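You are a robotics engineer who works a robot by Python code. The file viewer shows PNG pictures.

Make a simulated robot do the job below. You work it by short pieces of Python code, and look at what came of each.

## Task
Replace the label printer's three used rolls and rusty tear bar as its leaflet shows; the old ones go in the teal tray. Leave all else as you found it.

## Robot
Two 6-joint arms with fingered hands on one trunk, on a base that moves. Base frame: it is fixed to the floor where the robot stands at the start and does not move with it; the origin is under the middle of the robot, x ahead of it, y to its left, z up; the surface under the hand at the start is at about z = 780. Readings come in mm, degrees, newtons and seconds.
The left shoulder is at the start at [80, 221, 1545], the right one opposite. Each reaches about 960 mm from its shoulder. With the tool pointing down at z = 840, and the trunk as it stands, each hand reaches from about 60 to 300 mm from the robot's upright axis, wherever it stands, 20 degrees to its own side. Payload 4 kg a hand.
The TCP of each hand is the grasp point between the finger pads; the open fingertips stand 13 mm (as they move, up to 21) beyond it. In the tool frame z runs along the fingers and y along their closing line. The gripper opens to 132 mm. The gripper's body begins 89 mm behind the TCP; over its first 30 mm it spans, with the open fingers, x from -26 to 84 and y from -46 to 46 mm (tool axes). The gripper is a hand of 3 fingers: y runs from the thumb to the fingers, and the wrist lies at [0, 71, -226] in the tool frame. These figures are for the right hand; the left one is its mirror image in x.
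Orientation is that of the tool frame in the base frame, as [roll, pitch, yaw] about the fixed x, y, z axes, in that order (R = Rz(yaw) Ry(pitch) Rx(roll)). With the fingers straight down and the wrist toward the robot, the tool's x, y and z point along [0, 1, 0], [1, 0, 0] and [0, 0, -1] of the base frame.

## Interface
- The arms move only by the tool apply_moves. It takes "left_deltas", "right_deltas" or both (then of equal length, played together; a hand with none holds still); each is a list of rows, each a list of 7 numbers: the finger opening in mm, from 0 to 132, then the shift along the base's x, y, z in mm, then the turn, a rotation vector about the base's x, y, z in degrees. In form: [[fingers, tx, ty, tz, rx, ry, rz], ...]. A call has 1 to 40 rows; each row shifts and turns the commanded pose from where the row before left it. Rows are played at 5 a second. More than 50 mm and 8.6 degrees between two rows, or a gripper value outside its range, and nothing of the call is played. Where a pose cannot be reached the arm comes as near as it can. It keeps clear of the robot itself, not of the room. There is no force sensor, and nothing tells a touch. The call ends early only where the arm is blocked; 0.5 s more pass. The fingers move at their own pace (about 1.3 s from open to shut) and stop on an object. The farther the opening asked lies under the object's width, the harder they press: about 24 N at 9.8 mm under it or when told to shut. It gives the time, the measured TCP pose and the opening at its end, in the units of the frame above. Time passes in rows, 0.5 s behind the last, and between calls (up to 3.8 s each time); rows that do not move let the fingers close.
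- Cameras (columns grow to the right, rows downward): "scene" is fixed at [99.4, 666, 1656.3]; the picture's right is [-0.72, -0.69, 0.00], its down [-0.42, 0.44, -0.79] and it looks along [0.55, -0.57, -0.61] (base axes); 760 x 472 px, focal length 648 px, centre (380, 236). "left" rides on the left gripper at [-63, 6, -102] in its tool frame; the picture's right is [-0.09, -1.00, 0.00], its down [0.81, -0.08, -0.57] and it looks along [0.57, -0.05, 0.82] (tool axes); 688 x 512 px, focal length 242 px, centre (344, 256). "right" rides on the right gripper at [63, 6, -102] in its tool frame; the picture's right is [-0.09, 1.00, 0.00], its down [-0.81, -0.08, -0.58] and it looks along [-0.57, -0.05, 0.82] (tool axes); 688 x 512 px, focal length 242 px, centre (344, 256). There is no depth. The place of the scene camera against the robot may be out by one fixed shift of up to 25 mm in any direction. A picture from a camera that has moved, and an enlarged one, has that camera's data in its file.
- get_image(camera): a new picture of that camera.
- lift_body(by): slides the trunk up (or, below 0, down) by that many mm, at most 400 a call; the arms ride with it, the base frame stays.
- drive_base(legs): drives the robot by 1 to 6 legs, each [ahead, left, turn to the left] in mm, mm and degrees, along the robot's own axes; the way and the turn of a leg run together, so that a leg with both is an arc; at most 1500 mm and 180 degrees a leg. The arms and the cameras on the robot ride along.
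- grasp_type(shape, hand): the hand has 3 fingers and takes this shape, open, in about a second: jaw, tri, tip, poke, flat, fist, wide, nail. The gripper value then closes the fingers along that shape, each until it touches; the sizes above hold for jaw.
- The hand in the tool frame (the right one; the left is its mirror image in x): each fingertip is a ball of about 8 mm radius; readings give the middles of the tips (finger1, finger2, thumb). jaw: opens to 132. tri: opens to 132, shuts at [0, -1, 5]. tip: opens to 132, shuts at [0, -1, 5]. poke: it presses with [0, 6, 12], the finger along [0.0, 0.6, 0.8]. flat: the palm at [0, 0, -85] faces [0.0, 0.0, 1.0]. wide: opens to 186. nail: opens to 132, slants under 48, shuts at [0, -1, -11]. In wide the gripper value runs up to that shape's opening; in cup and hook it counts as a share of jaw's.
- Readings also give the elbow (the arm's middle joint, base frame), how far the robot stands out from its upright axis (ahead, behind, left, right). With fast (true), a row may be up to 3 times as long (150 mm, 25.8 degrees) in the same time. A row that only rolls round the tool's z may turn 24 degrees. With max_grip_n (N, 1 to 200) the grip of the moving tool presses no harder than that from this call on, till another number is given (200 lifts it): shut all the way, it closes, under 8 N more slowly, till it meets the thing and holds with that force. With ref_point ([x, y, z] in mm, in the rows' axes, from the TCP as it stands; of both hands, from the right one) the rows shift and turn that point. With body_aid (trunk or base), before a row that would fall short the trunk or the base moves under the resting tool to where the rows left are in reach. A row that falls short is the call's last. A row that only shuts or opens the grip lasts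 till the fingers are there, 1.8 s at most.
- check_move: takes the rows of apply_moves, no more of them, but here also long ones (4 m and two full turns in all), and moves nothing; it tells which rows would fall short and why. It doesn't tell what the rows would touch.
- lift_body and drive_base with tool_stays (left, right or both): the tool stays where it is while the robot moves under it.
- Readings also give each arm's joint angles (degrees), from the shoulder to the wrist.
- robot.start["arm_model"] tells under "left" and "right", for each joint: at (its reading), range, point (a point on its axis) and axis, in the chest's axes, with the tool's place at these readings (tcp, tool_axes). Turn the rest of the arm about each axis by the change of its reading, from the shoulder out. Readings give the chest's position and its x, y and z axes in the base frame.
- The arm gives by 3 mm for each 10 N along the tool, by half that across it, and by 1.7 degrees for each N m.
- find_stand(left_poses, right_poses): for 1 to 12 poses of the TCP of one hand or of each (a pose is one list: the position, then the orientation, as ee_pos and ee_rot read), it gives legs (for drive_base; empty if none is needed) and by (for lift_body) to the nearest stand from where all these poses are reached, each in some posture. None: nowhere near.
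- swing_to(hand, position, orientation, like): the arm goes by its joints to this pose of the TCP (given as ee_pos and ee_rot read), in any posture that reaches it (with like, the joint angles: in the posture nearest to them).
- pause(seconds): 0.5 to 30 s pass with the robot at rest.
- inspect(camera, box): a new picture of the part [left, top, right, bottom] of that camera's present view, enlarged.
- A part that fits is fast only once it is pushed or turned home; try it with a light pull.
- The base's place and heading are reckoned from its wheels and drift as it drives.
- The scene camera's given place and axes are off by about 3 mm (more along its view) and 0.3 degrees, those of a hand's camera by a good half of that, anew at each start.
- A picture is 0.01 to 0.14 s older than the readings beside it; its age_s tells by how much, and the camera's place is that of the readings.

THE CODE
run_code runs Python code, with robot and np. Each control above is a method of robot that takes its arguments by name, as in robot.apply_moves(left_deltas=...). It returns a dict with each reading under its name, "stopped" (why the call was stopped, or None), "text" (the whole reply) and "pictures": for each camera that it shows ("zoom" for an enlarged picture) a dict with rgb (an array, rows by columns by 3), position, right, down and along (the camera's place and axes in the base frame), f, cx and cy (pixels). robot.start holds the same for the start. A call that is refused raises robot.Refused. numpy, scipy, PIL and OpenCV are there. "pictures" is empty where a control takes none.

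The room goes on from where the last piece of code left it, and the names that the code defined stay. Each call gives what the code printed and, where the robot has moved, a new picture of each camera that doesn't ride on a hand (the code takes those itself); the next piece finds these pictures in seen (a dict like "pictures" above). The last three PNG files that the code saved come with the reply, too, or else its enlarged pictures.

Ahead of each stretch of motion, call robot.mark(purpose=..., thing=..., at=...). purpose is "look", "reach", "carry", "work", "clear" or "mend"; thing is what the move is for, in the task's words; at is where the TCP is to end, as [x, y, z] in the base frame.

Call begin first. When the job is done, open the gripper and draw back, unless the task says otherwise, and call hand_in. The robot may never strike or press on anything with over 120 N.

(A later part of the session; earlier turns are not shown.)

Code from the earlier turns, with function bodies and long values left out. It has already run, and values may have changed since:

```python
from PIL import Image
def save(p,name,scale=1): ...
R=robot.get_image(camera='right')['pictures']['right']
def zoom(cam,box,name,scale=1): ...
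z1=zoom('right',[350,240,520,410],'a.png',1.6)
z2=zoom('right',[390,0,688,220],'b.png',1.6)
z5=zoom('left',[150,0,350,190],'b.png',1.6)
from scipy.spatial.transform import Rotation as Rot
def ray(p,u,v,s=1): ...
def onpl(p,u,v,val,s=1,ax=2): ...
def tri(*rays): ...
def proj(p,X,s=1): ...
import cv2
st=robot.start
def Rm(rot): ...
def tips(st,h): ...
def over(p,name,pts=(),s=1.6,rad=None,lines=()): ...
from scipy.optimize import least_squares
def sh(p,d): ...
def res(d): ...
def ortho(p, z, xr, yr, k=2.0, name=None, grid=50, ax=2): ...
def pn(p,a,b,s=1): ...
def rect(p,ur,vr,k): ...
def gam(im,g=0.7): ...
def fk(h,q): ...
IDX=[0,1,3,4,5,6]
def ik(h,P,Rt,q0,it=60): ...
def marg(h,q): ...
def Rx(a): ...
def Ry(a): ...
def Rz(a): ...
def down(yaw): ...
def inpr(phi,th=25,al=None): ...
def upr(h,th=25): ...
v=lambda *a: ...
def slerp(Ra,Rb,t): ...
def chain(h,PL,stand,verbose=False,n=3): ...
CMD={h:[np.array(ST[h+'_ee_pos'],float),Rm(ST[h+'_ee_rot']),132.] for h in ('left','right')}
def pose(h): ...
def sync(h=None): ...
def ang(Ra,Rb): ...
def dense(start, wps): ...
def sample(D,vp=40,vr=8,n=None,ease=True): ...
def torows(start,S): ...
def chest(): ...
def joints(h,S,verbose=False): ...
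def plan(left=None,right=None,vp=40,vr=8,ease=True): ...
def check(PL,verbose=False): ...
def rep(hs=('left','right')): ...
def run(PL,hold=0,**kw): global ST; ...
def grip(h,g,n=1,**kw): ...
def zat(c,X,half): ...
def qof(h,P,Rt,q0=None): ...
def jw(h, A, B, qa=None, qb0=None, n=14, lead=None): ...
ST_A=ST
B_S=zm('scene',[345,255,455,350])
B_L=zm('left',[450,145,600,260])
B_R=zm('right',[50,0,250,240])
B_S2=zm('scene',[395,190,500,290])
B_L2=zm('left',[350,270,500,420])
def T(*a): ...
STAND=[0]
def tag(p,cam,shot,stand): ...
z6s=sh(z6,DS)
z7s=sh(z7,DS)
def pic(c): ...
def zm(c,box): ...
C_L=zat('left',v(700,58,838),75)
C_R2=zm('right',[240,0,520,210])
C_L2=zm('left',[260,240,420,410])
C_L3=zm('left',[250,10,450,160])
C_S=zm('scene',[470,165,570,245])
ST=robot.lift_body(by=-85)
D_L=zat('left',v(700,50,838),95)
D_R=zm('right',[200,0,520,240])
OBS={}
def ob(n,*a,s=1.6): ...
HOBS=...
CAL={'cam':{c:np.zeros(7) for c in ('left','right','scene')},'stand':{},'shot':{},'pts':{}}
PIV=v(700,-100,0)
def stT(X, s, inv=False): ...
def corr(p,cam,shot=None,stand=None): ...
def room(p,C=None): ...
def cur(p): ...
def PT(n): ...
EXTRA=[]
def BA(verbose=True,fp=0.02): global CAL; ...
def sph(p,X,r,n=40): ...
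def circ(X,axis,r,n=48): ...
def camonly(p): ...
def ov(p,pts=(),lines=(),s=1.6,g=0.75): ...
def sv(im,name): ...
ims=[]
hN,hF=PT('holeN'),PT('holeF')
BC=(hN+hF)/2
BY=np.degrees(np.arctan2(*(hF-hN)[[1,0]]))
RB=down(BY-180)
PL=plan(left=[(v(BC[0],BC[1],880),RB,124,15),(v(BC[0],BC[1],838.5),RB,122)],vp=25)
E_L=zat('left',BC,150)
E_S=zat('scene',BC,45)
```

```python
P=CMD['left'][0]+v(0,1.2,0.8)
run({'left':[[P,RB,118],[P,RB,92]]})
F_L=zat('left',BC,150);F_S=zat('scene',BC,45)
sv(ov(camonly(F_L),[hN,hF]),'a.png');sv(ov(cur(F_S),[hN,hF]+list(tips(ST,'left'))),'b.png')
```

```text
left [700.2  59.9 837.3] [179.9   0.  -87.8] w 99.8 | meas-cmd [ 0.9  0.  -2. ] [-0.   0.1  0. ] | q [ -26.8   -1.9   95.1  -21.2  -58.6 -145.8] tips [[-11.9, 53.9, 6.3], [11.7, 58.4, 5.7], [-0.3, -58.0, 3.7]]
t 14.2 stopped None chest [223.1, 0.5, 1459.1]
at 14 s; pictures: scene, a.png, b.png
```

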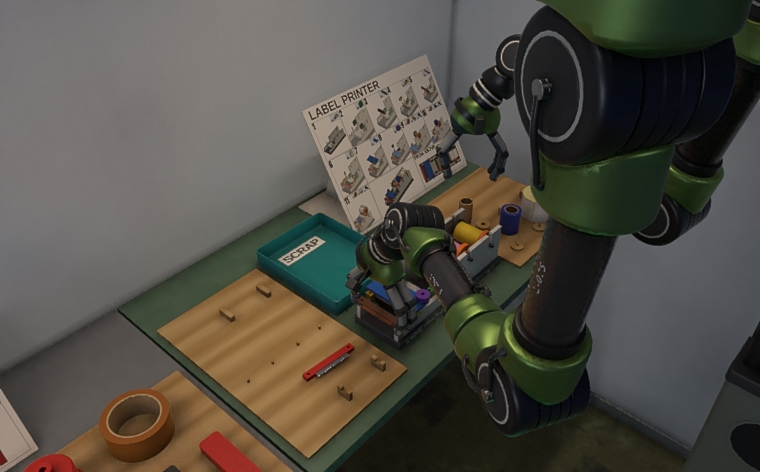

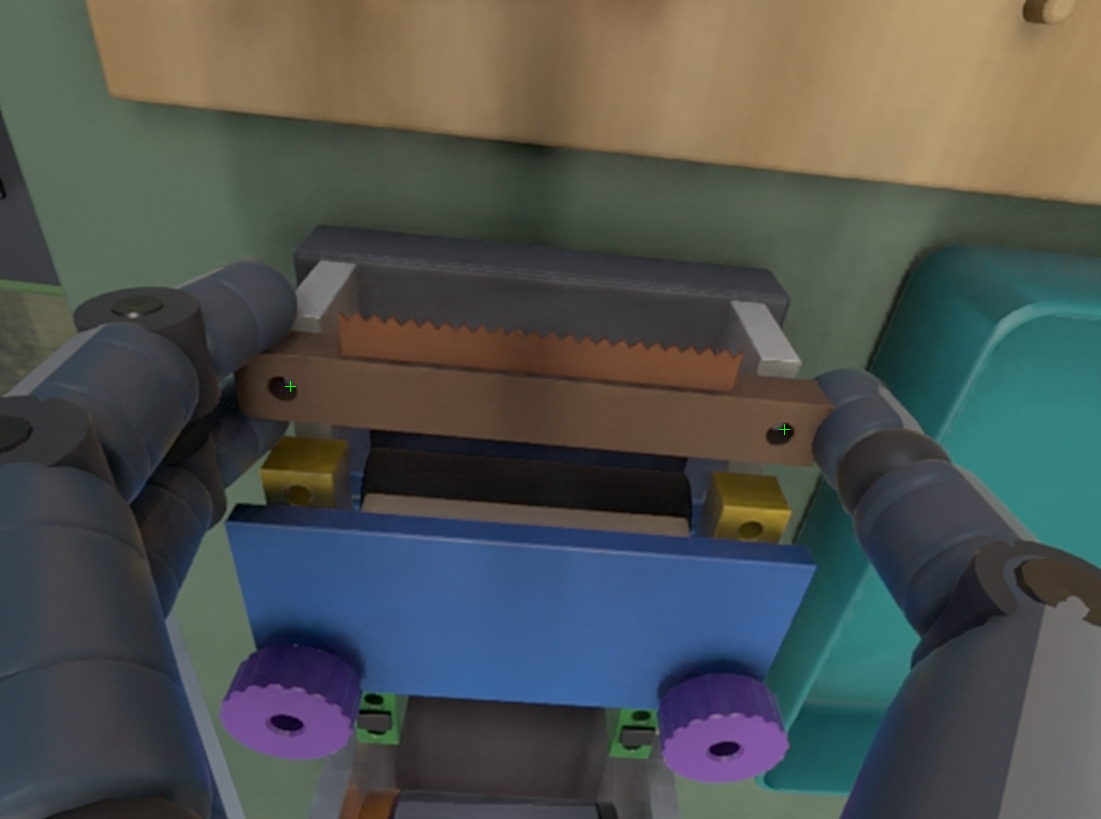

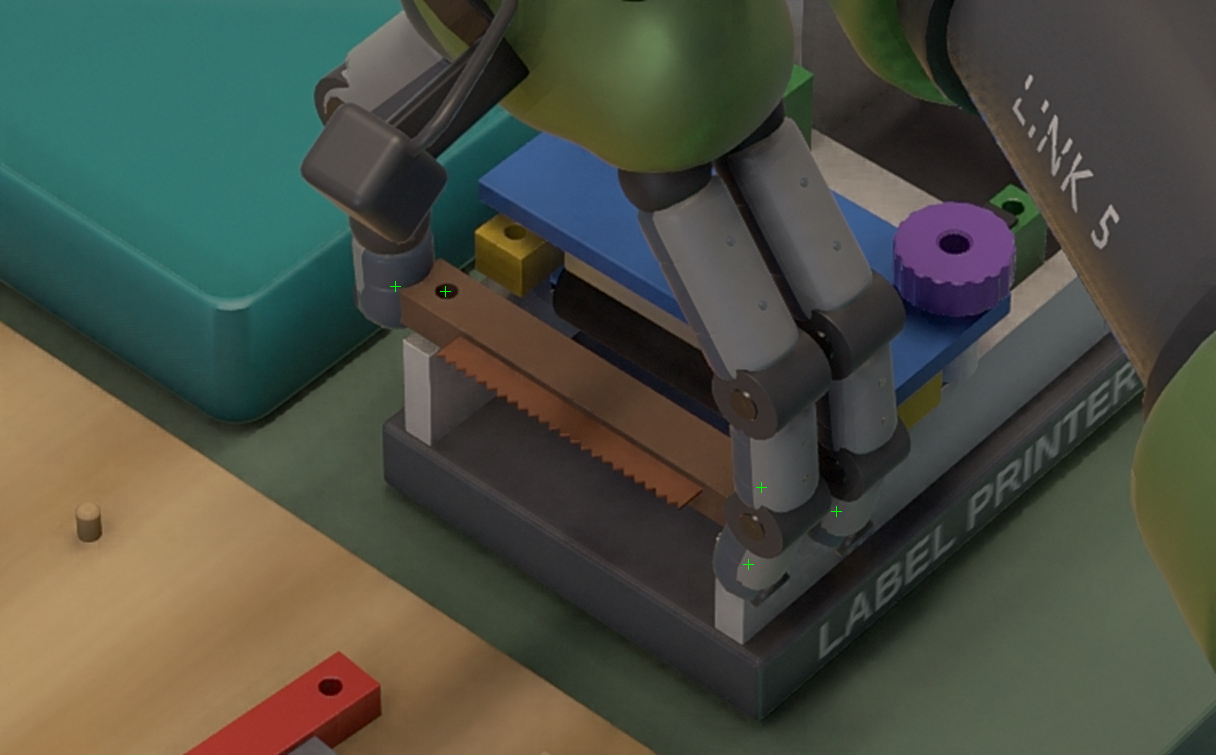

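```python
robot.mark(purpose='work',thing='rusty tear bar',at=[700,59,860])
P=CMD['left'][0].copy()
run({'left':[[P+v(0,0,z),RB,90] for z in (2,5,9,14,20,26)]})
G_L=zat('left',BC+v(0,0,15),150);G_S=zat('scene',BC,45)
sv(ov(camonly(G_L),[hN,hF]),'a.png');sv(ov(cur(G_S),[hN,hF]+list(tips(ST,'left'))),'b.png')
```

```text
left [698.6  58.2 864.2] [179.9   0.  -87.7] w 82.5 | meas-cmd [-0.7 -1.7 -1.1] [-0.   0.1  0.1] | q [ -26.9   -2.2   99.6  -20.4  -62.6 -147.3] tips [[-12.1, 52.0, 5.0], [11.9, 49.7, 5.3], [-0.1, -48.6, 3.3]]
t 16.1 stopped None chest [220.8, 1.0, 1460.4]
at 16 s; pictures: scene, a.png, b.png
```

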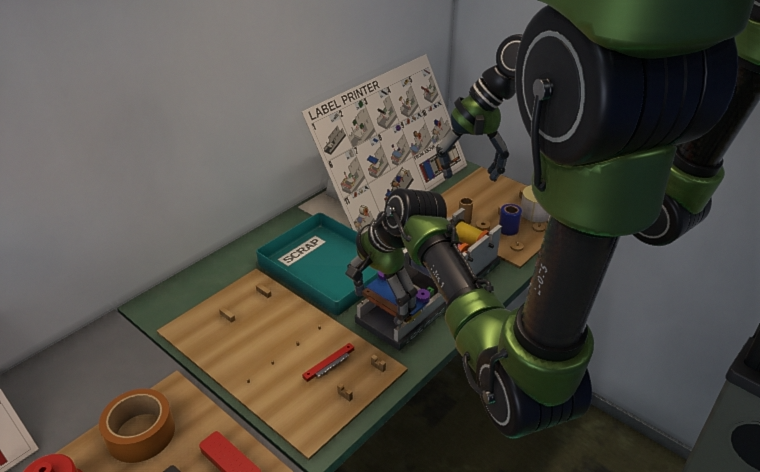

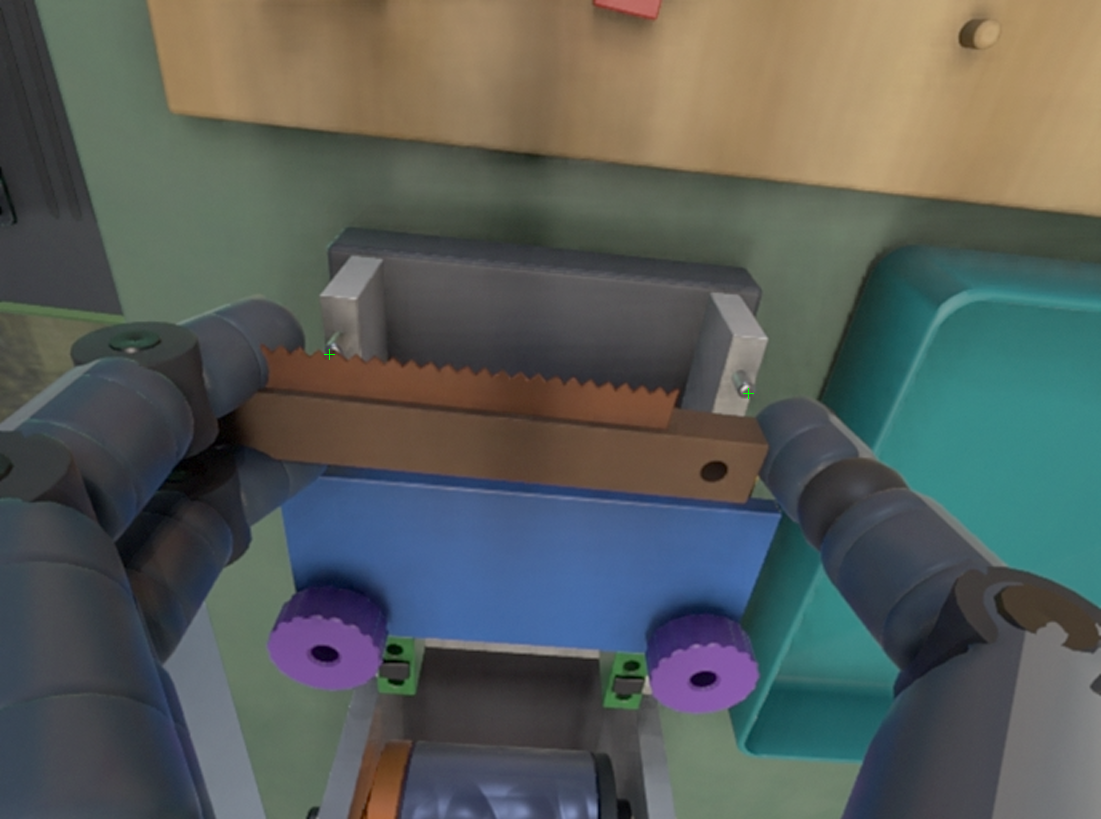

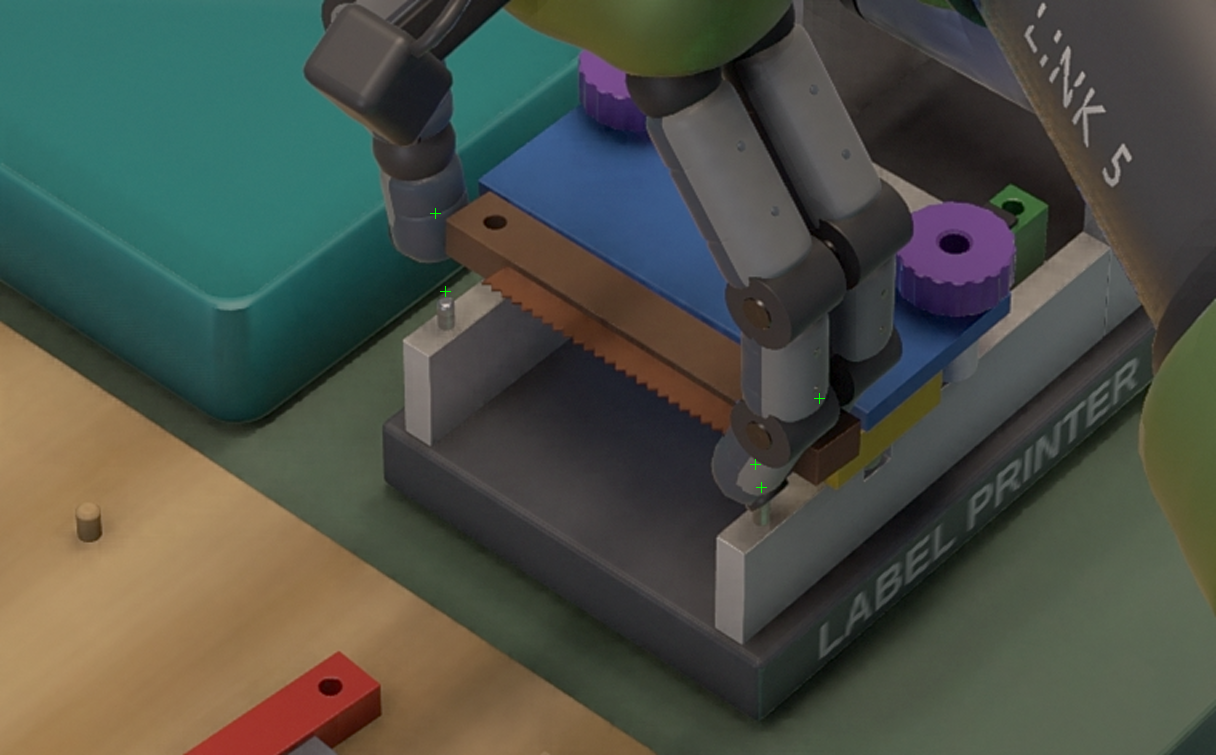

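```python
robot.mark(purpose='carry',thing='rusty tear bar',at=[894,45,800])
PL=plan(left=[(v(705,60,884),RB,90,15),(v(894,46,868),RB,90,45),(v(894,45,801),RB,90)],vp=28)
check(PL)
run(PL)
H_L=zat('left',v(890,45,795),150);H_S=zat('scene',v(890,45,795),50)
sv(ov(camonly(H_L)),'a.png');sv(ov(cur(H_S),list(tips(ST,'left'))),'b.png')
```

```text
left 11 rows; min margin 19.3 end [ -19.1   35.8   34.2  -24.   -34.3 -143.4]
every row is in reach
left fingertips at the last pose, as now bent (base frame): [[841.0, 55.0, 795.0], [844.0, 31.0, 795.0], [943.0, 46.0, 796.0]]
left [893.8  41.4 799.7] [179.9   0.  -87.7] w 91.4 | meas-cmd [-0.2 -3.6 -1.3] [-0.   0.1  0.1] | q [ -19.5   33.7   38.2  -23.4  -36.2 -143.9] tips [[-12.4, 53.1, 5.4], [12.6, 52.7, 6.0], [-0.3, -54.2, 3.2]]
t 18.9 stopped None chest [222.7, 0.8, 1460.3]
at 19 s; pictures: scene, a.png, b.png
```

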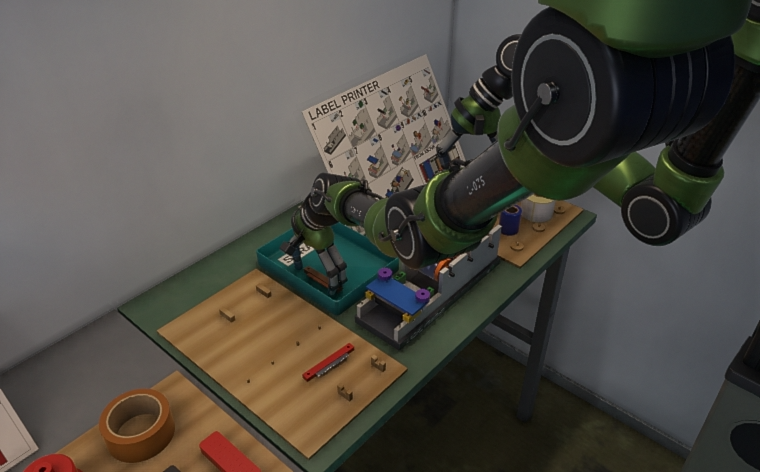

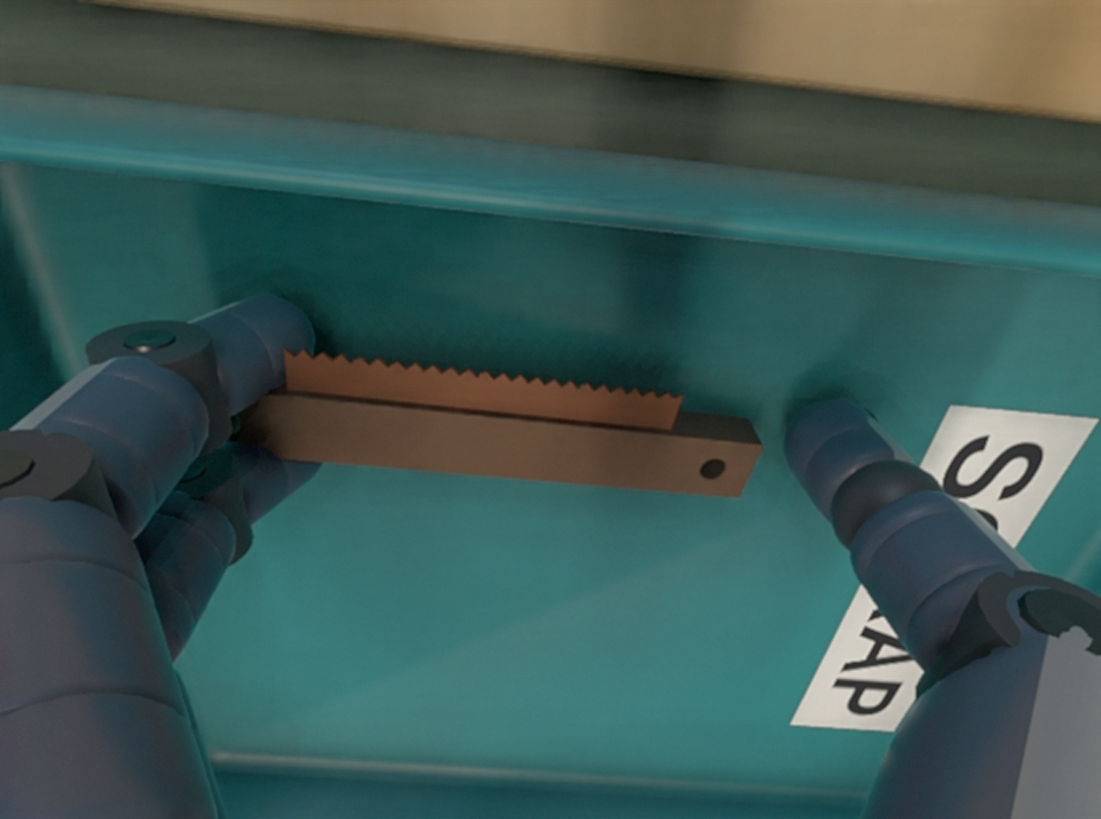

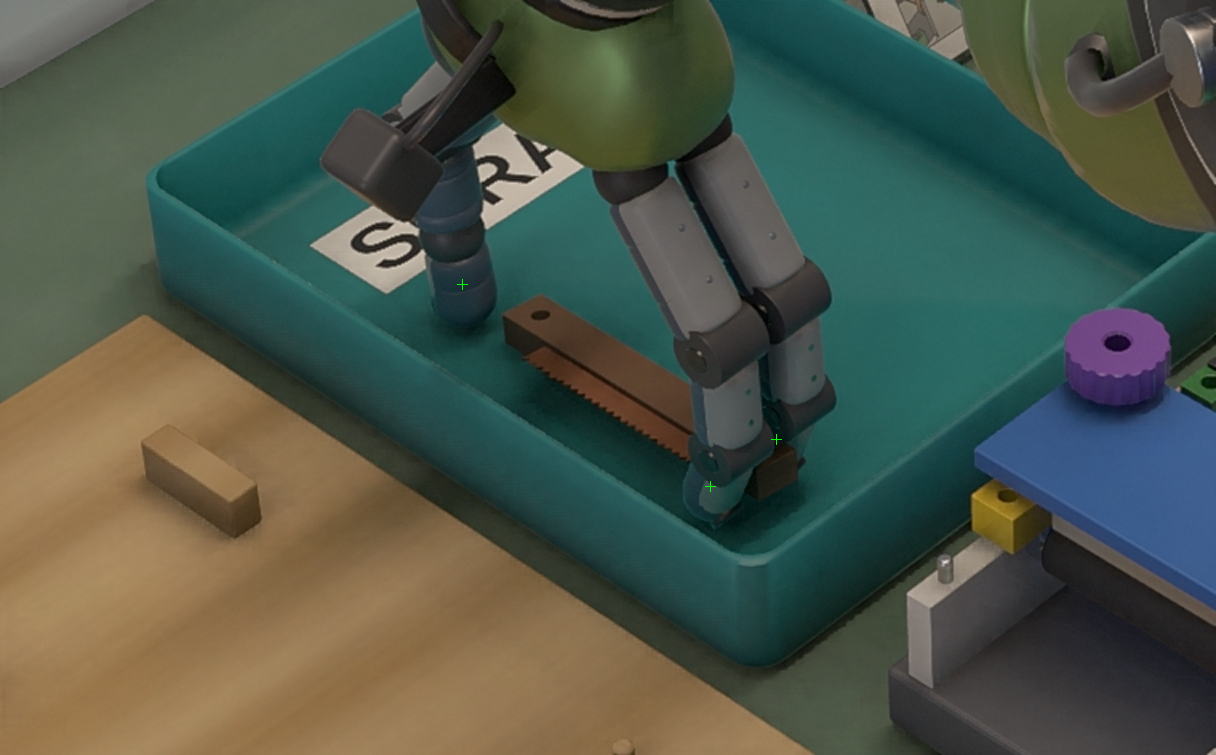

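```python
robot.mark(purpose='clear',thing='rusty tear bar',at=[894,45,800])
grip('left',132)
H_L=zat('left',v(890,45,795),150);H_S=zat('scene',v(880,45,795),40)
sv(ov(camonly(H_L)),'a.png');sv(ov(cur(H_S),list(tips(ST,'left'))),'b.png')
```

```text
left [893.7  41.4 799.8] [179.9   0.  -87.7] w 131.0 | meas-cmd [-0.3 -3.6 -1.2] [-0.   0.1  0.1] | q [ -19.5   33.6   38.3  -23.4  -36.2 -143.9] tips [[-12.0, 78.3, 4.2], [12.1, 74.8, 4.8], [0.3, -74.6, 4.5]]
t 20.2 stopped None chest [222.6, 0.7, 1460.3]
at 20 s; pictures: scene, a.png, b.png
```

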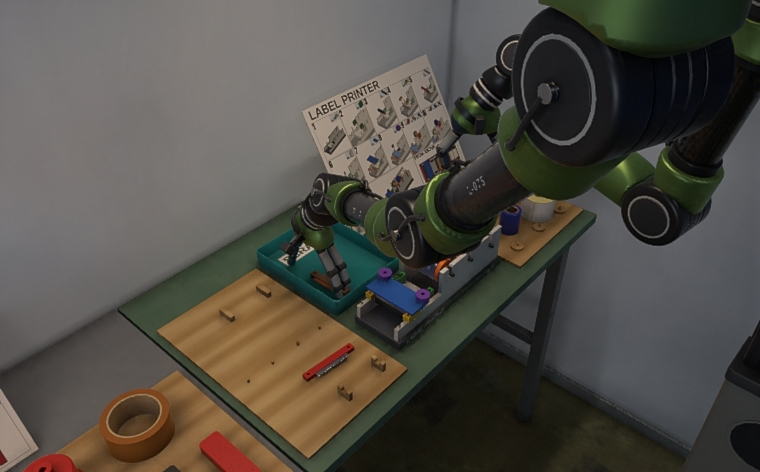

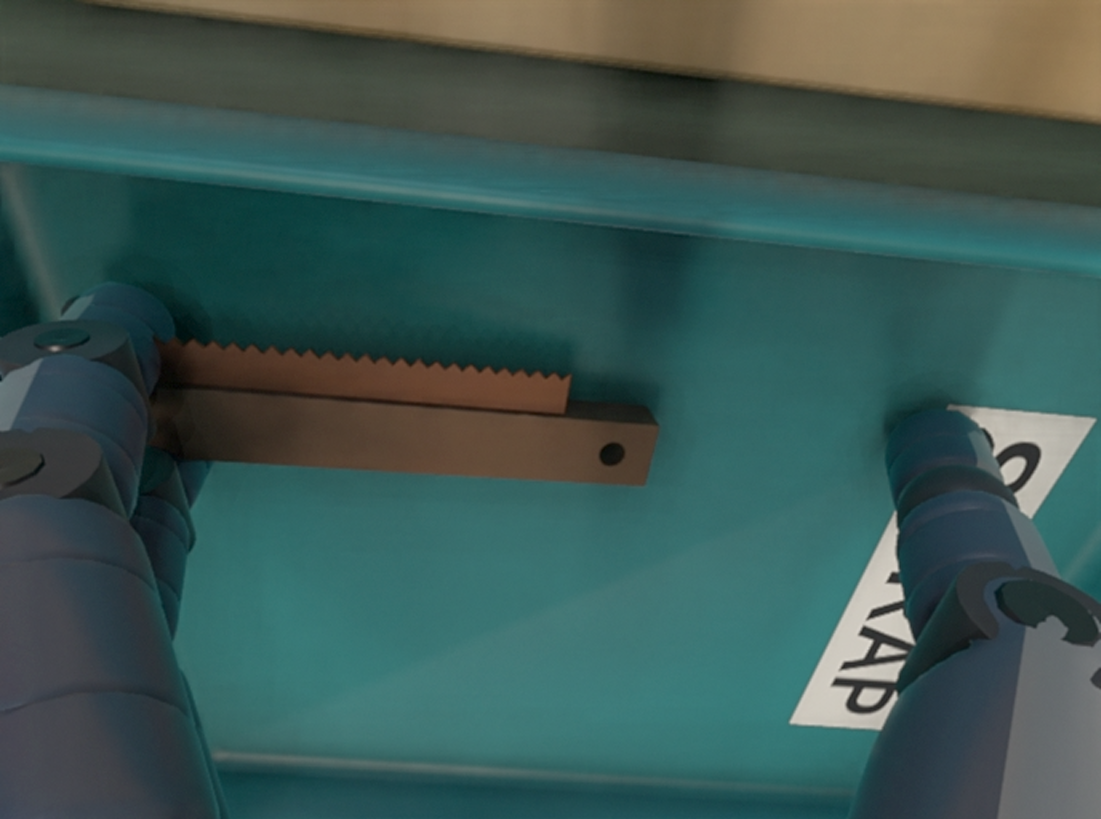

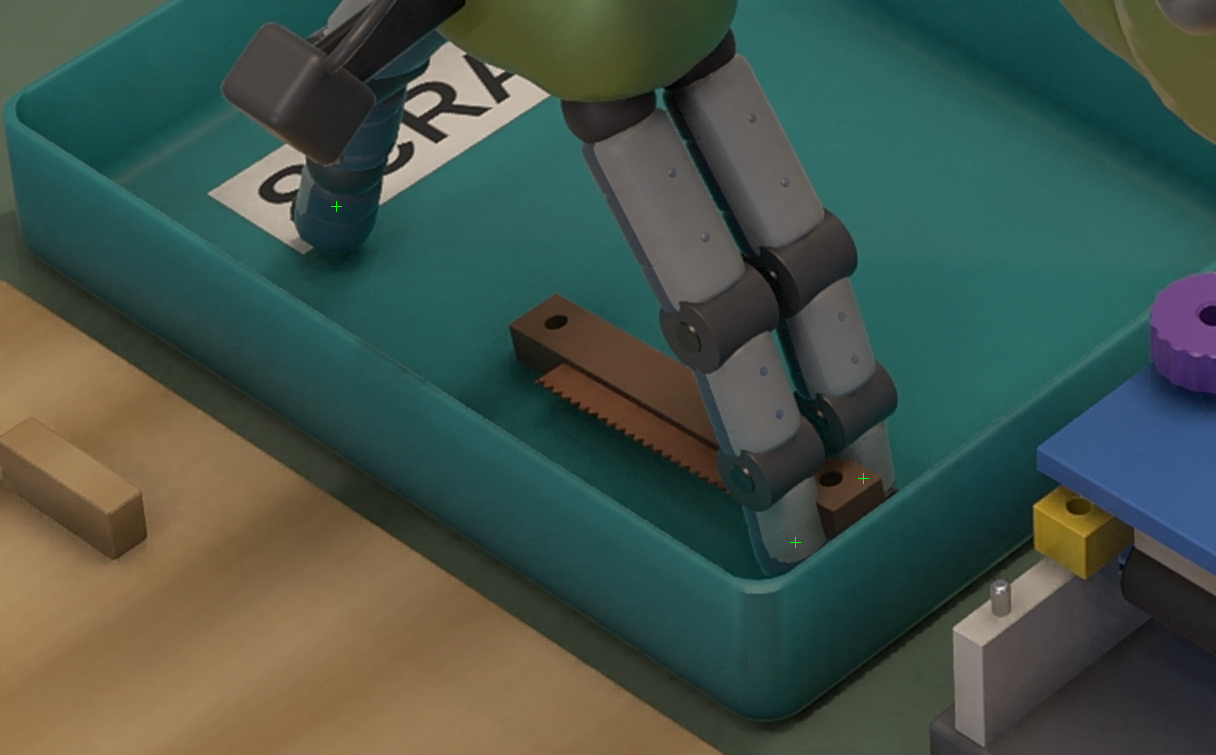

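```python
Lc=cur(H_L);Sc_=cur(H_S)
hf,e=T((Lc,611,454),(Sc_,556,322));print('far hole',hf,e)
print('far top corners',T((Lc,659,425),(Sc_,511,327)),T((Lc,646,485),(Sc_,556,294)))
for z in (796,798,800,802): 
    x=onpl(Sc_,830,479,z,1.6);print(z,x,np.linalg.norm(x-hf))
print(tips(ST,'left'))
print('label corner',T((Lc,790,724),(cur(H_S),306,253)),T((Lc,949,406),(Sc_,306,253)),T((Lc,1096,419),(Sc_,208,193)))
a=zat('scene',tips(ST,'left')[0]+v(0,-10,10),20);b=zat('left',tips(ST,'left')[0]+v(0,-10,5),55);c=zat('right',v(840,40,800),50)
sv(ov(a,g=0.55),'a.png');sv(ov(b,g=0.55),'b.png');sv(ov(c,g=0.55),'c.png')
```

```text
far hole [905.   36.  793.7] [0. 0.]
far top corners (array([913.8,  41.7, 790.5]), array([0.2, 0.2])) (array([914.1,  28. , 791.4]), array([0., 0.]))
796 [823.7  32.  796. ] 81.47079381087298
798 [822.   33.5 798. ] 83.12438918569327
800 [820.4  35.  800. ] 84.85065486045774
802 [818.8  36.4 802. ] 86.6452474313249
[[815.   50.2 795.7]
 [819.4  26.3 795.1]
 [968.2  44.1 795.2]]
label corner (array([863.5, 133.7, 912.3]), array([12.5, 12.5])) (array([975.8,  48.9, 780.2]), array([0.6, 0.6])) (array([1005.3,   52.1,  783.2]), array([0.6, 0.6]))
at 20 s; pictures: a.png, b.png, c.png
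```

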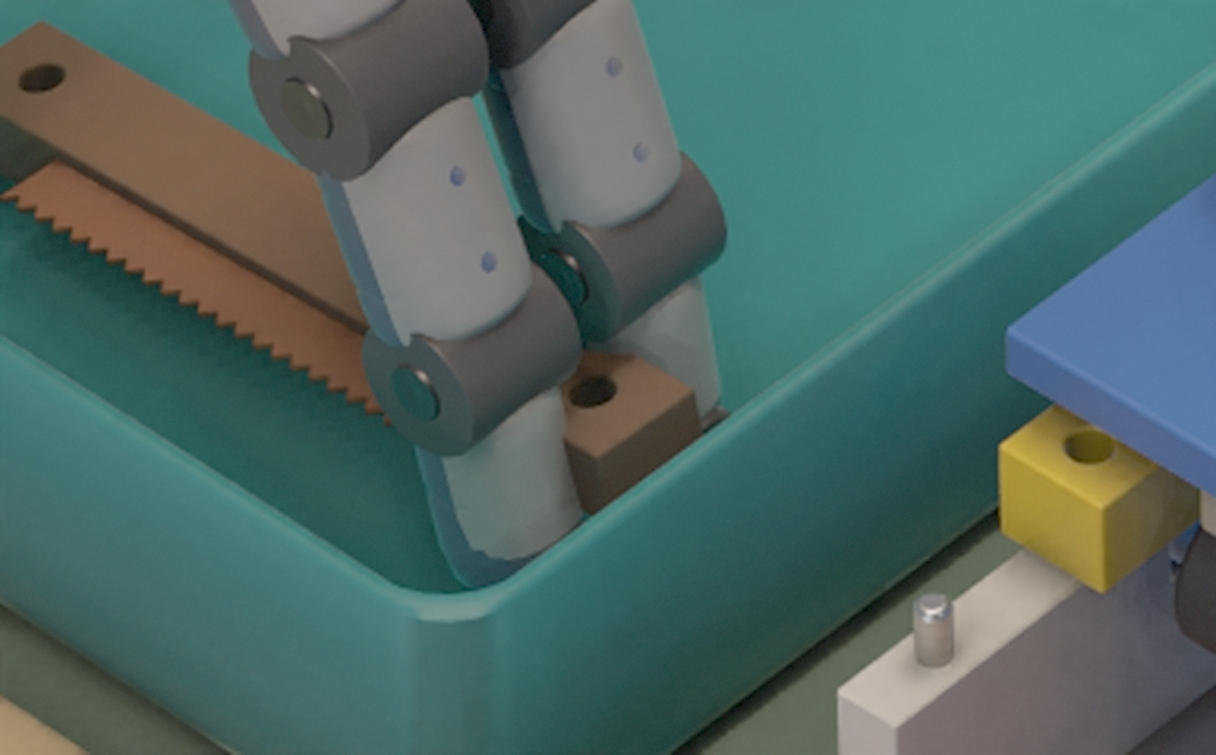

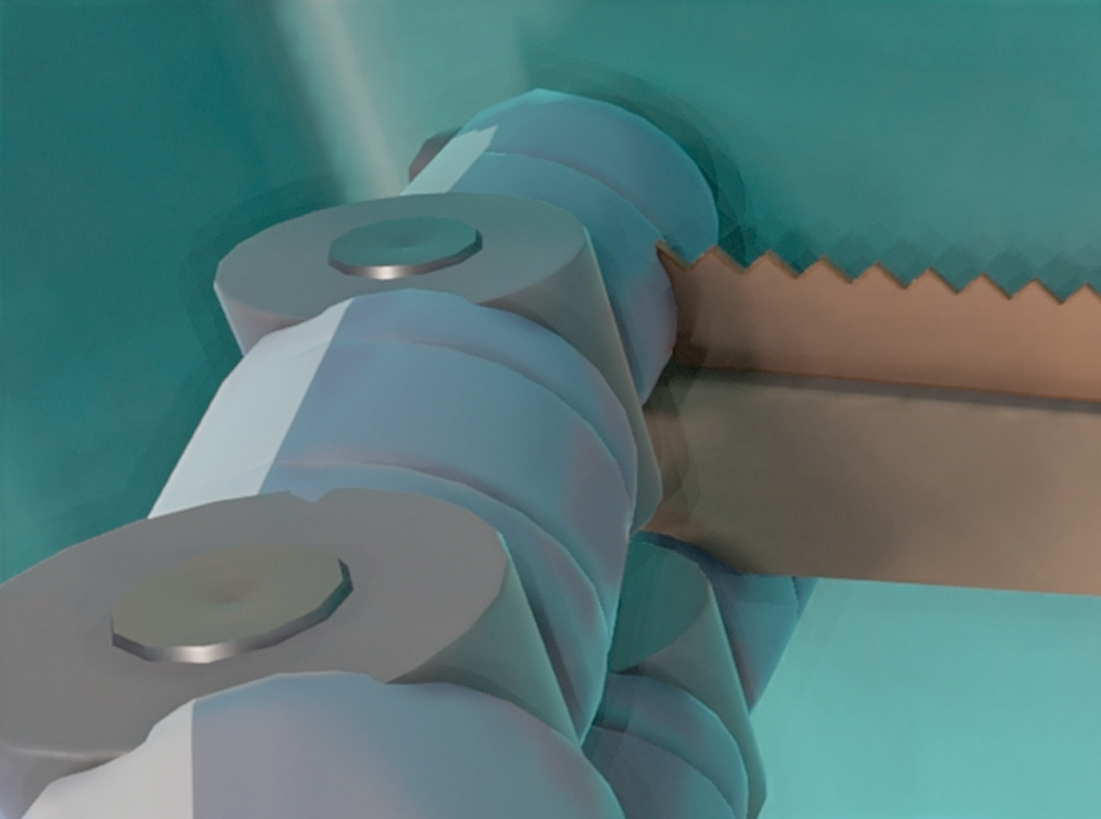

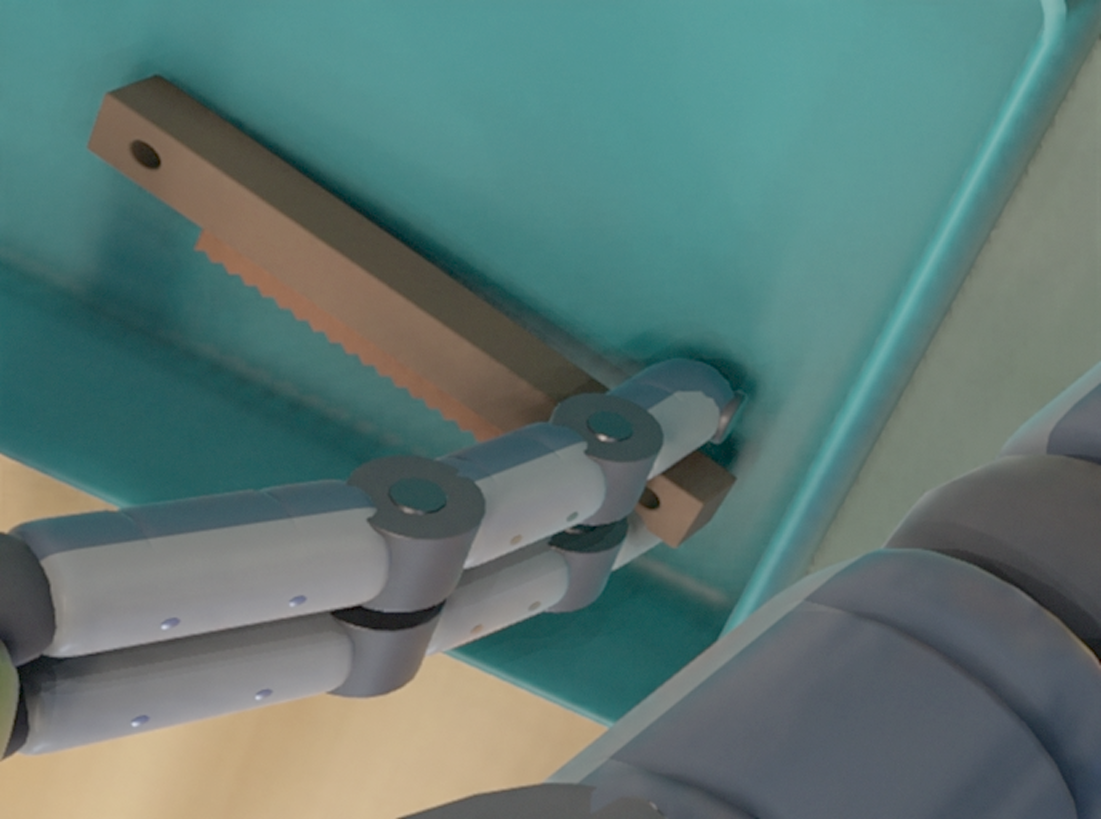

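```python
def intool(p,u,w,P,Rr,xval,s=1.6):
    o,d=ray(p,u,w,s);o=Rr.T@(o-P);d=Rr.T@d;return o+d*(xval-o[0])/d[0]
P,Rr=pose('left')
print('132 scene',intool(cur(a),305,108,P,Rr,-23),intool(cur(a),416,391,P,Rr,-22))
print('132 right',intool(cur(c),417,496,P,Rr,23),intool(cur(c),610,426,P,Rr,22))
print('132 left',intool(cur(b),228,598,P,Rr,-23),intool(cur(b),405,244,P,Rr,-22))
Rg=Rm([179.9,0,-87.7])
print('88',intool(cur(G_S),758,313,v(698.6,58.2,864.2),Rg,-23),intool(cur(G_S),758,436,v(698.6,58.2,864.2),Rg,-22))
P,Rr=pose('right');pr=pic('right');print(P,ST['right_fingertips'])
sv(ov(pr),'a.png')
d=zat('scene',P+v(0,0,110),75);sv(ov(cur(d),list(tips(ST,'right')),g=0.55),'b.png')
```

```text
132 scene [-23.   61.3 -49.4] [-22.   74.2 -17.9]
132 right [ 23.   60.4 -51.2] [ 22.   71.5 -18.9]
132 left [-23.   57.2 -49.9] [-22.   69.7 -19. ]
88 [-23.   60.6 -50.6] [-22.   60.6 -15.8]
[ 721.9 -217.9 1000.5] [[12.6, 43.2, 5.4], [-12.2, 44.0, 5.3], [-0.5, -43.4, 3.8]]
at 20 s; pictures: a.png, b.png
```

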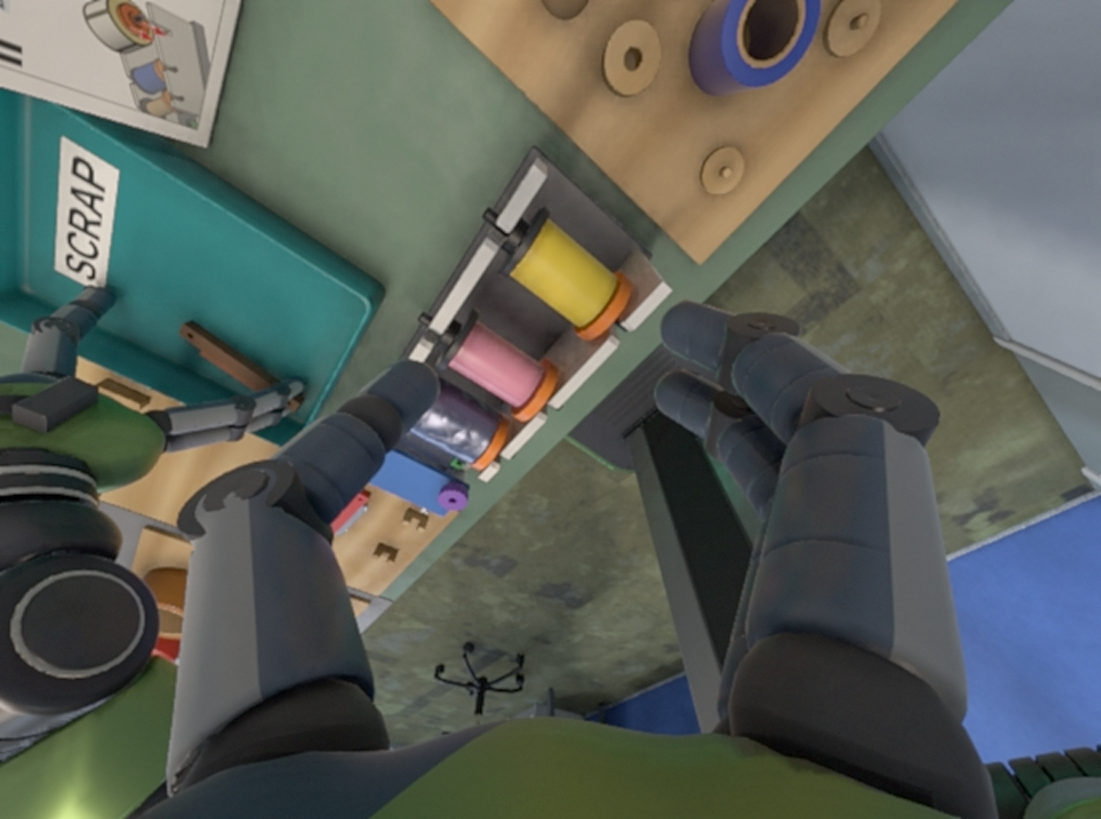

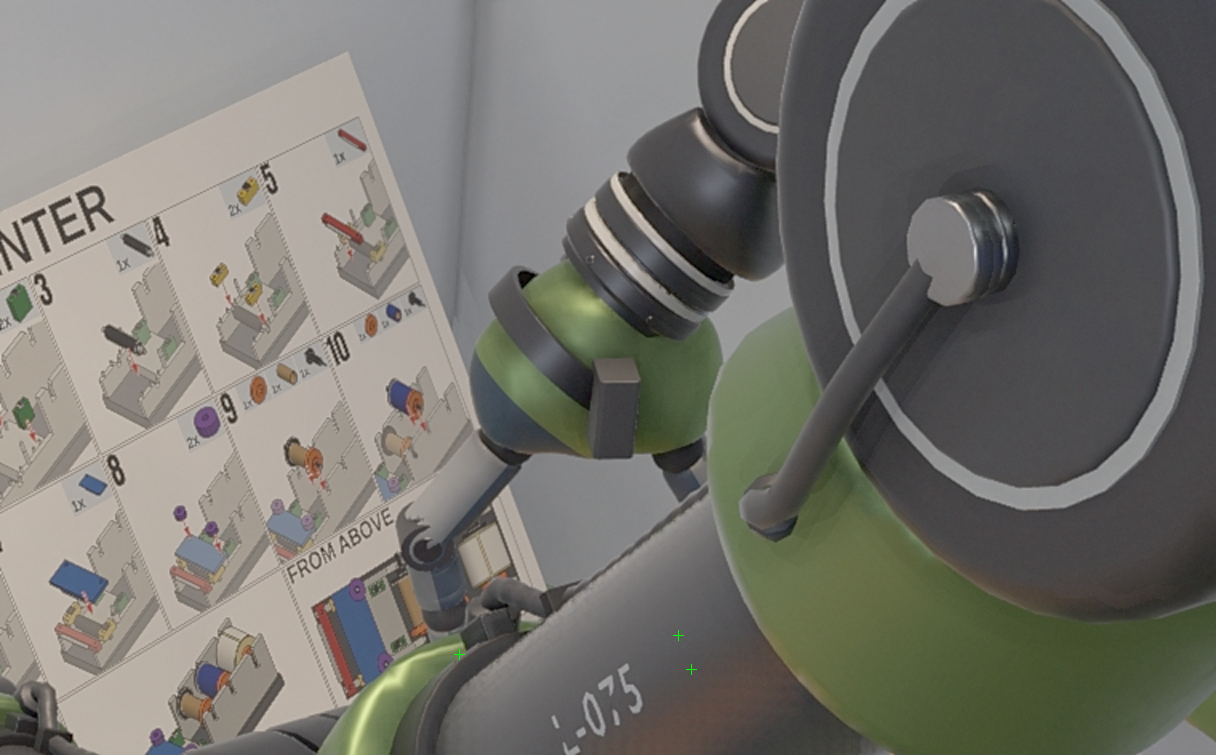

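```python
prc=camonly(pr)
print('70 finger',intool(prc,870,397,P,Rr,23),intool(prc,762,326,P,Rr,22),'thumb',intool(prc,240,492,P,Rr,11))
print('132 start',intool(camonly(R),828/1.5*1.6,375/1.5*1.6,v(596.7,-144.8,930.8),Rm([-179.8,0,90]),23),intool(camonly(R),788/1.5*1.6,305/1.5*1.6,v(596.7,-144.8,930.8),Rm([-179.8,0,90]),22))
GG=[0,30,45,70,88,132]
PIPy=[42,50,54,58,60,60];PIPz=[-38,-42,-44,-48,-50,-50];DIPy=[24,38,44,53,59,71];DIPz=[-10,-12,-13,-15,-16,-18]
def caps(h,P,Rr,g,wrist=True):
    m=-1 if h=='left' else 1
    py,pz,dy,dz=[np.interp(g,GG,a) for a in (PIPy,PIPz,DIPy,DIPz)];C=[]
    for nm,x,s in (('fa',12,1),('fb',-12,1),('th',0,-1)):
        tip=v(x,s*(g/2+8.5),5);dip=v(x,s*dy,dz);pip=v(x,s*py,pz);b=v(x*1.2,s*33,-98)
        C+=[(nm+'_dist',tip,dip,8.),(nm+'_dip',dip-v(3,0,0),dip+v(3,0,0),9.5),(nm+'_mid',dip,pip,9.),(nm+'_pip',pip-v(3,0,0),pip+v(3,0,0),11.5),(nm+'_prox',pip,b,11.)]
    C+=[('ball',v(0,-8,-135),v(0,10,-135),45.),('cam',v(67*m,6,-107),v(68*m,6,-108),20.),('neck',v(0,10,-150),v(0,71,-226),38.)]
    if wrist: C+=[('wrist',v(0,71,-226),v(0,71,-227),58.)]
    return [(n,P+Rr@a_,P+Rr@b_,r) for n,a_,b_,r in C]
def armcaps(h,P,Rr,g,q0=None):
    C,Rc=chest();q=qof(h,P,Rr,q0);p,r,pts,axs=fk(h,q);W=C+pts@Rc.T
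    return caps(h,P,Rr,g)+[('fore',W[4],W[5],45.),('elbow',W[3],W[4],65.),('upper',W[2],W[3],60.)],q,marg(h,q)-np.linalg.norm(C+Rc@p-P)
def cpts(C,step=4):
    Pp=[];r=[];nm=[]
    for n,a_,b_,rr in C:
        k=max(2,int(np.linalg.norm(b_-a_)/max(step,rr/4))+1)
        Pp+=list(a_+(b_-a_)*np.linspace(0,1,k)[:,None]);r+=[rr]*k;nm+=[n]*k
    return np.array(Pp),np.array(r),nm
def cdist(A,B):
    pa,ra,na=cpts(A);pb,rb,nb=cpts(B);D=np.linalg.norm(pa[:,None]-pb[None],axis=2)-ra[:,None]-rb[None]
    i,j=np.unravel_index(D.argmin(),D.shape);return round(D[i,j],1),na[i],nb[j]
# room model (room frame), printer frame: origin roll 1 axis centre
def sbox(c,hs,yaw=0):
    Rb=Rz(yaw)
    def f(X):
        d=np.abs((X-c)@Rb)-hs;return np.linalg.norm(np.maximum(d,0),axis=1)+np.minimum(d.max(1),0)
    return f
def scyl(c,ax,r,hl):
    ax=np.array(ax,float)
    def f(X):
        t=(X-c)@ax;d=np.stack([np.linalg.norm(X-c-t[:,None]*ax,axis=1)-r,np.abs(t)-hl],1)
        return np.linalg.norm(np.maximum(d,0),axis=1)+np.minimum(d.max(1),0)
    return f
PO=(CAL['pts']['holeN']+CAL['pts']['holeF'])/2*v(1,1,0);PA=2.2
def pf(x,u,z): return PO+Rz(PA)@v(x,-u,z)
EX=Rz(PA)@v(1,0,0)
print([Rz(PA).T@(CAL['pts'][n]-PO) for n in ('stub1','stub2','stub3','wallendN','knobN','blueN')])
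ENV={'table':sbox(v(860,-100,760),v(280,450,20.5),2),'lboard':sbox(v(802,220,780),v(203,121,7),2),'rboard':sbox(v(765,-412,780),v(143,141,7),2),
 'pbase':sbox(pf(0,152,790),v(56,165,9),PA),'wallN':sbox(pf(-45,216,840),v(4,98,41.5),PA),'wallF':sbox(pf(45,216,840),v(4,98,41.5),PA),
 'front':sbox(pf(0,68,815),v(49,50,15),PA),'plate':sbox(pf(0,46,845),v(56,25,6.5),PA),'knobN':scyl(pf(-45,63,858),(0,0,1),13.5,7),'knobF':scyl(pf(45,63,858),(0,0,1),13.5,7),
 'guideN':sbox(pf(-34,92,838),v(6,13,12),PA),'guideF':sbox(pf(34,92,838),v(6,13,12),PA),
 'trayN':sbox(v(799,-10,799),v(2.5,94,19),3),'trayF':sbox(v(1028,0,799),v(2.5,94,19),3),'trayL':sbox(v(910,87,799),v(117,2.5,19),2),'trayR':sbox(v(917,-97,799),v(117,2.5,19),3),
 'leaflet':lambda X:np.maximum(-(X-v(948,-524.8,781))@(v(0.866,0.03,-0.5)),np.abs(X[:,1]+335)-195),'roomwall':lambda X:X[:,1]+738-(X[:,0]-520)*0.03}
def edist(C,skip=(),env=None):
    pa,ra,na=cpts(C);X=stT(pa,CAL['stand'].get(STAND[0],np.zeros(3)));out=[]
    for k,f in (env or ENV).items():
        if k in skip: continue
        d=f(X)-ra;i=d.argmin();out.append((round(float(d[i]),1),k,na[i]))
    return sorted(out)[:3]
Pl,Rl=pose('left');W=(tips(ST,'left')[0]+tips(ST,'left')[1])/2+v(0,0,5)
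res_=[]
for ll in (0,20,30):
  for dy in (0,-30):
    Wn=W+v(10,dy,ll/5);Rl2=Rx(-ll)@Rl;Pl2=Wn+Rx(-ll)@(Pl-W);CL,ql,ml=armcaps('left',Pl2,Rl2,132)
    for lean in (35,45,55):
      for yw in (0,15,30):
        for nm,Y in (('thumb below',90),('fingers below',-90)):
            Rr2=Rz(-yw)@Rx(lean)@down(Y);tipl=v(0,-8.5,5) if Y==90 else v(0,8.5,5)
            Pr=Wn+v(50,0,9)-Rr2@tipl
            CR,qr,mr=armcaps('right',Pr,Rr2,0,[20,20,0,60,0,-80,-60 if Y==90 else 100])
            res_.append((min(cdist(CL,CR)[0],mr,ml),ll,dy,lean,yw,nm,cdist(CL,CR),round(mr),round(ml),edist(CR)[0],qr[IDX]))
for r_ in sorted(res_,key=lambda r:-r[0])[:14]: print(r_)
```

```text
70 finger [ 23.   54.6 -50.3] [ 22.   51.9 -18.7] thumb [ 11.  -57.7 -49.6]
132 start [ 23.   54.7 -51.7] [ 22.   65.9 -23. ]
[array([ -57.1, -142. ,  864.6]), array([ -57.1, -201.7,  864.7]), array([ -57. , -275.2,  854.7]), array([ -49.4, -313.1,  881. ]), array([-45.3, -63.8, 864.7]), array([-55.5, -22.6, 850.6])]
(np.float64(-0.2), 20, 0, 55, 30, 'fingers below', (np.float64(-0.2), 'fa_prox', 'th_pip'), 4, 3, (-42.2, 'wallF', 'wrist'), array([ -7.5,  29.4,  21.7, 120.6, -64.3,  42. ]))
(np.float64(-2.4), 20, 0, 35, 30, 'fingers below', (np.float64(-2.4), 'fa_prox', 'th_prox'), 37, 3, (23.7, 'trayL', 'th_dist'), array([-11.3,  26.4,  39.2,  92.1, -46.3,  70.6]))
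(np.float64(-2.4), 20, -30, 35, 30, 'fingers below', (np.float64(-2.4), 'fa_prox', 'th_prox'), 40, 8, (24.9, 'table', 'fa_dist'), array([ -7.8,  25. ,  41.6,  89.8, -49.5,  72. ]))
(np.float64(-3.1899884512035808), 20, -30, 55, 30, 'fingers below', (np.float64(-0.2), 'fa_prox', 'th_pip'), -3, 8, (-42.8, 'wallF', 'wrist'), array([ -3.9,  34.5,  10.6, 119.7, -69.9,  38.1]))
(np.float64(-3.5), 20, 0, 45, 30, 'fingers below', (np.float64(-3.5), 'fa_prox', 'th_pip'), 25, 3, (-3.9, 'wallF', 'wrist'), array([ -9.1,  29.4,  27.1, 109.7, -54.8,  52.1]))
(np.float64(-3.5), 20, -30, 45, 30, 'fingers below', (np.float64(-3.5), 'fa_prox', 'th_pip'), 28, 8, (-4.2, 'wallF', 'wrist'), array([ -5.6,  27.7,  30.1, 106.3, -57.3,  54.7]))
(np.float64(-4.6), 20, 0, 45, 15, 'fingers below', (np.float64(-4.6), 'fa_prox', 'th_pip'), -4, 3, (23.1, 'table', 'fa_dip'), array([ -6.1,  34. ,  23. ,  98.1, -68. ,  56.1]))
(np.float64(-4.6), 20, -30, 45, 15, 'fingers below', (np.float64(-4.6), 'fa_prox', 'th_pip'), -3, 8, (23.1, 'table', 'fa_dip'), array([ -2.9,  34.2,  22.3,  96.2, -71. ,  56.1]))
(np.float64(-4.7), 20, 0, 35, 15, 'fingers below', (np.float64(-4.7), 'fa_prox', 'th_pip'), 7, 3, (22.2, 'trayL', 'th_dist'), array([ -8.4,  39.2,  17.2,  89.8, -61.6,  59.6]))
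(np.float64(-6.0), 20, 0, 55, 15, 'thumb below', (np.float64(-6.0), 'fa_prox', 'fa_pip'), 26, 3, (18.7, 'table', 'th_pip'), array([-12.2,  37.8,  27.6,  15.4, -59.3, -69.8]))
(np.float64(-6.0), 20, -30, 55, 15, 'thumb below', (np.float64(-6.0), 'fa_prox', 'fa_pip'), 30, 8, (18.3, 'wallF', 'cam'), array([ -9.1,  35.3,  32.1,  15.4, -62.1, -72.2]))
(np.float64(-8.171428782816673), 20, -30, 55, 0, 'thumb below', (np.float64(-2.7), 'fa_prox', 'fa_mid'), -8, 8, (18.7, 'table', 'th_pip'), array([ -8.1,  48. ,   9.2,  17.1, -56. , -90.7]))
(np.float64(-9.279526587252722), 20, 0, 55, 0, 'thumb below', (np.float64(-2.7), 'fa_prox', 'fa_mid'), -9, 3, (18.7, 'table', 'th_pip'), array([-11. ,  47.4,  10.8,  16.8, -55.9, -87.3]))
(np.float64(-9.9), 20, 0, 55, 30, 'thumb below', (np.float64(-9.9), 'fa_prox', 'fa_pip'), 43, 3, (9.9, 'knobF', 'cam'), array([-14.5,  27.8,  45.2,  11.9, -62.9, -49.7]))
at 20 s; pictures: none, as the robot has not moved
```

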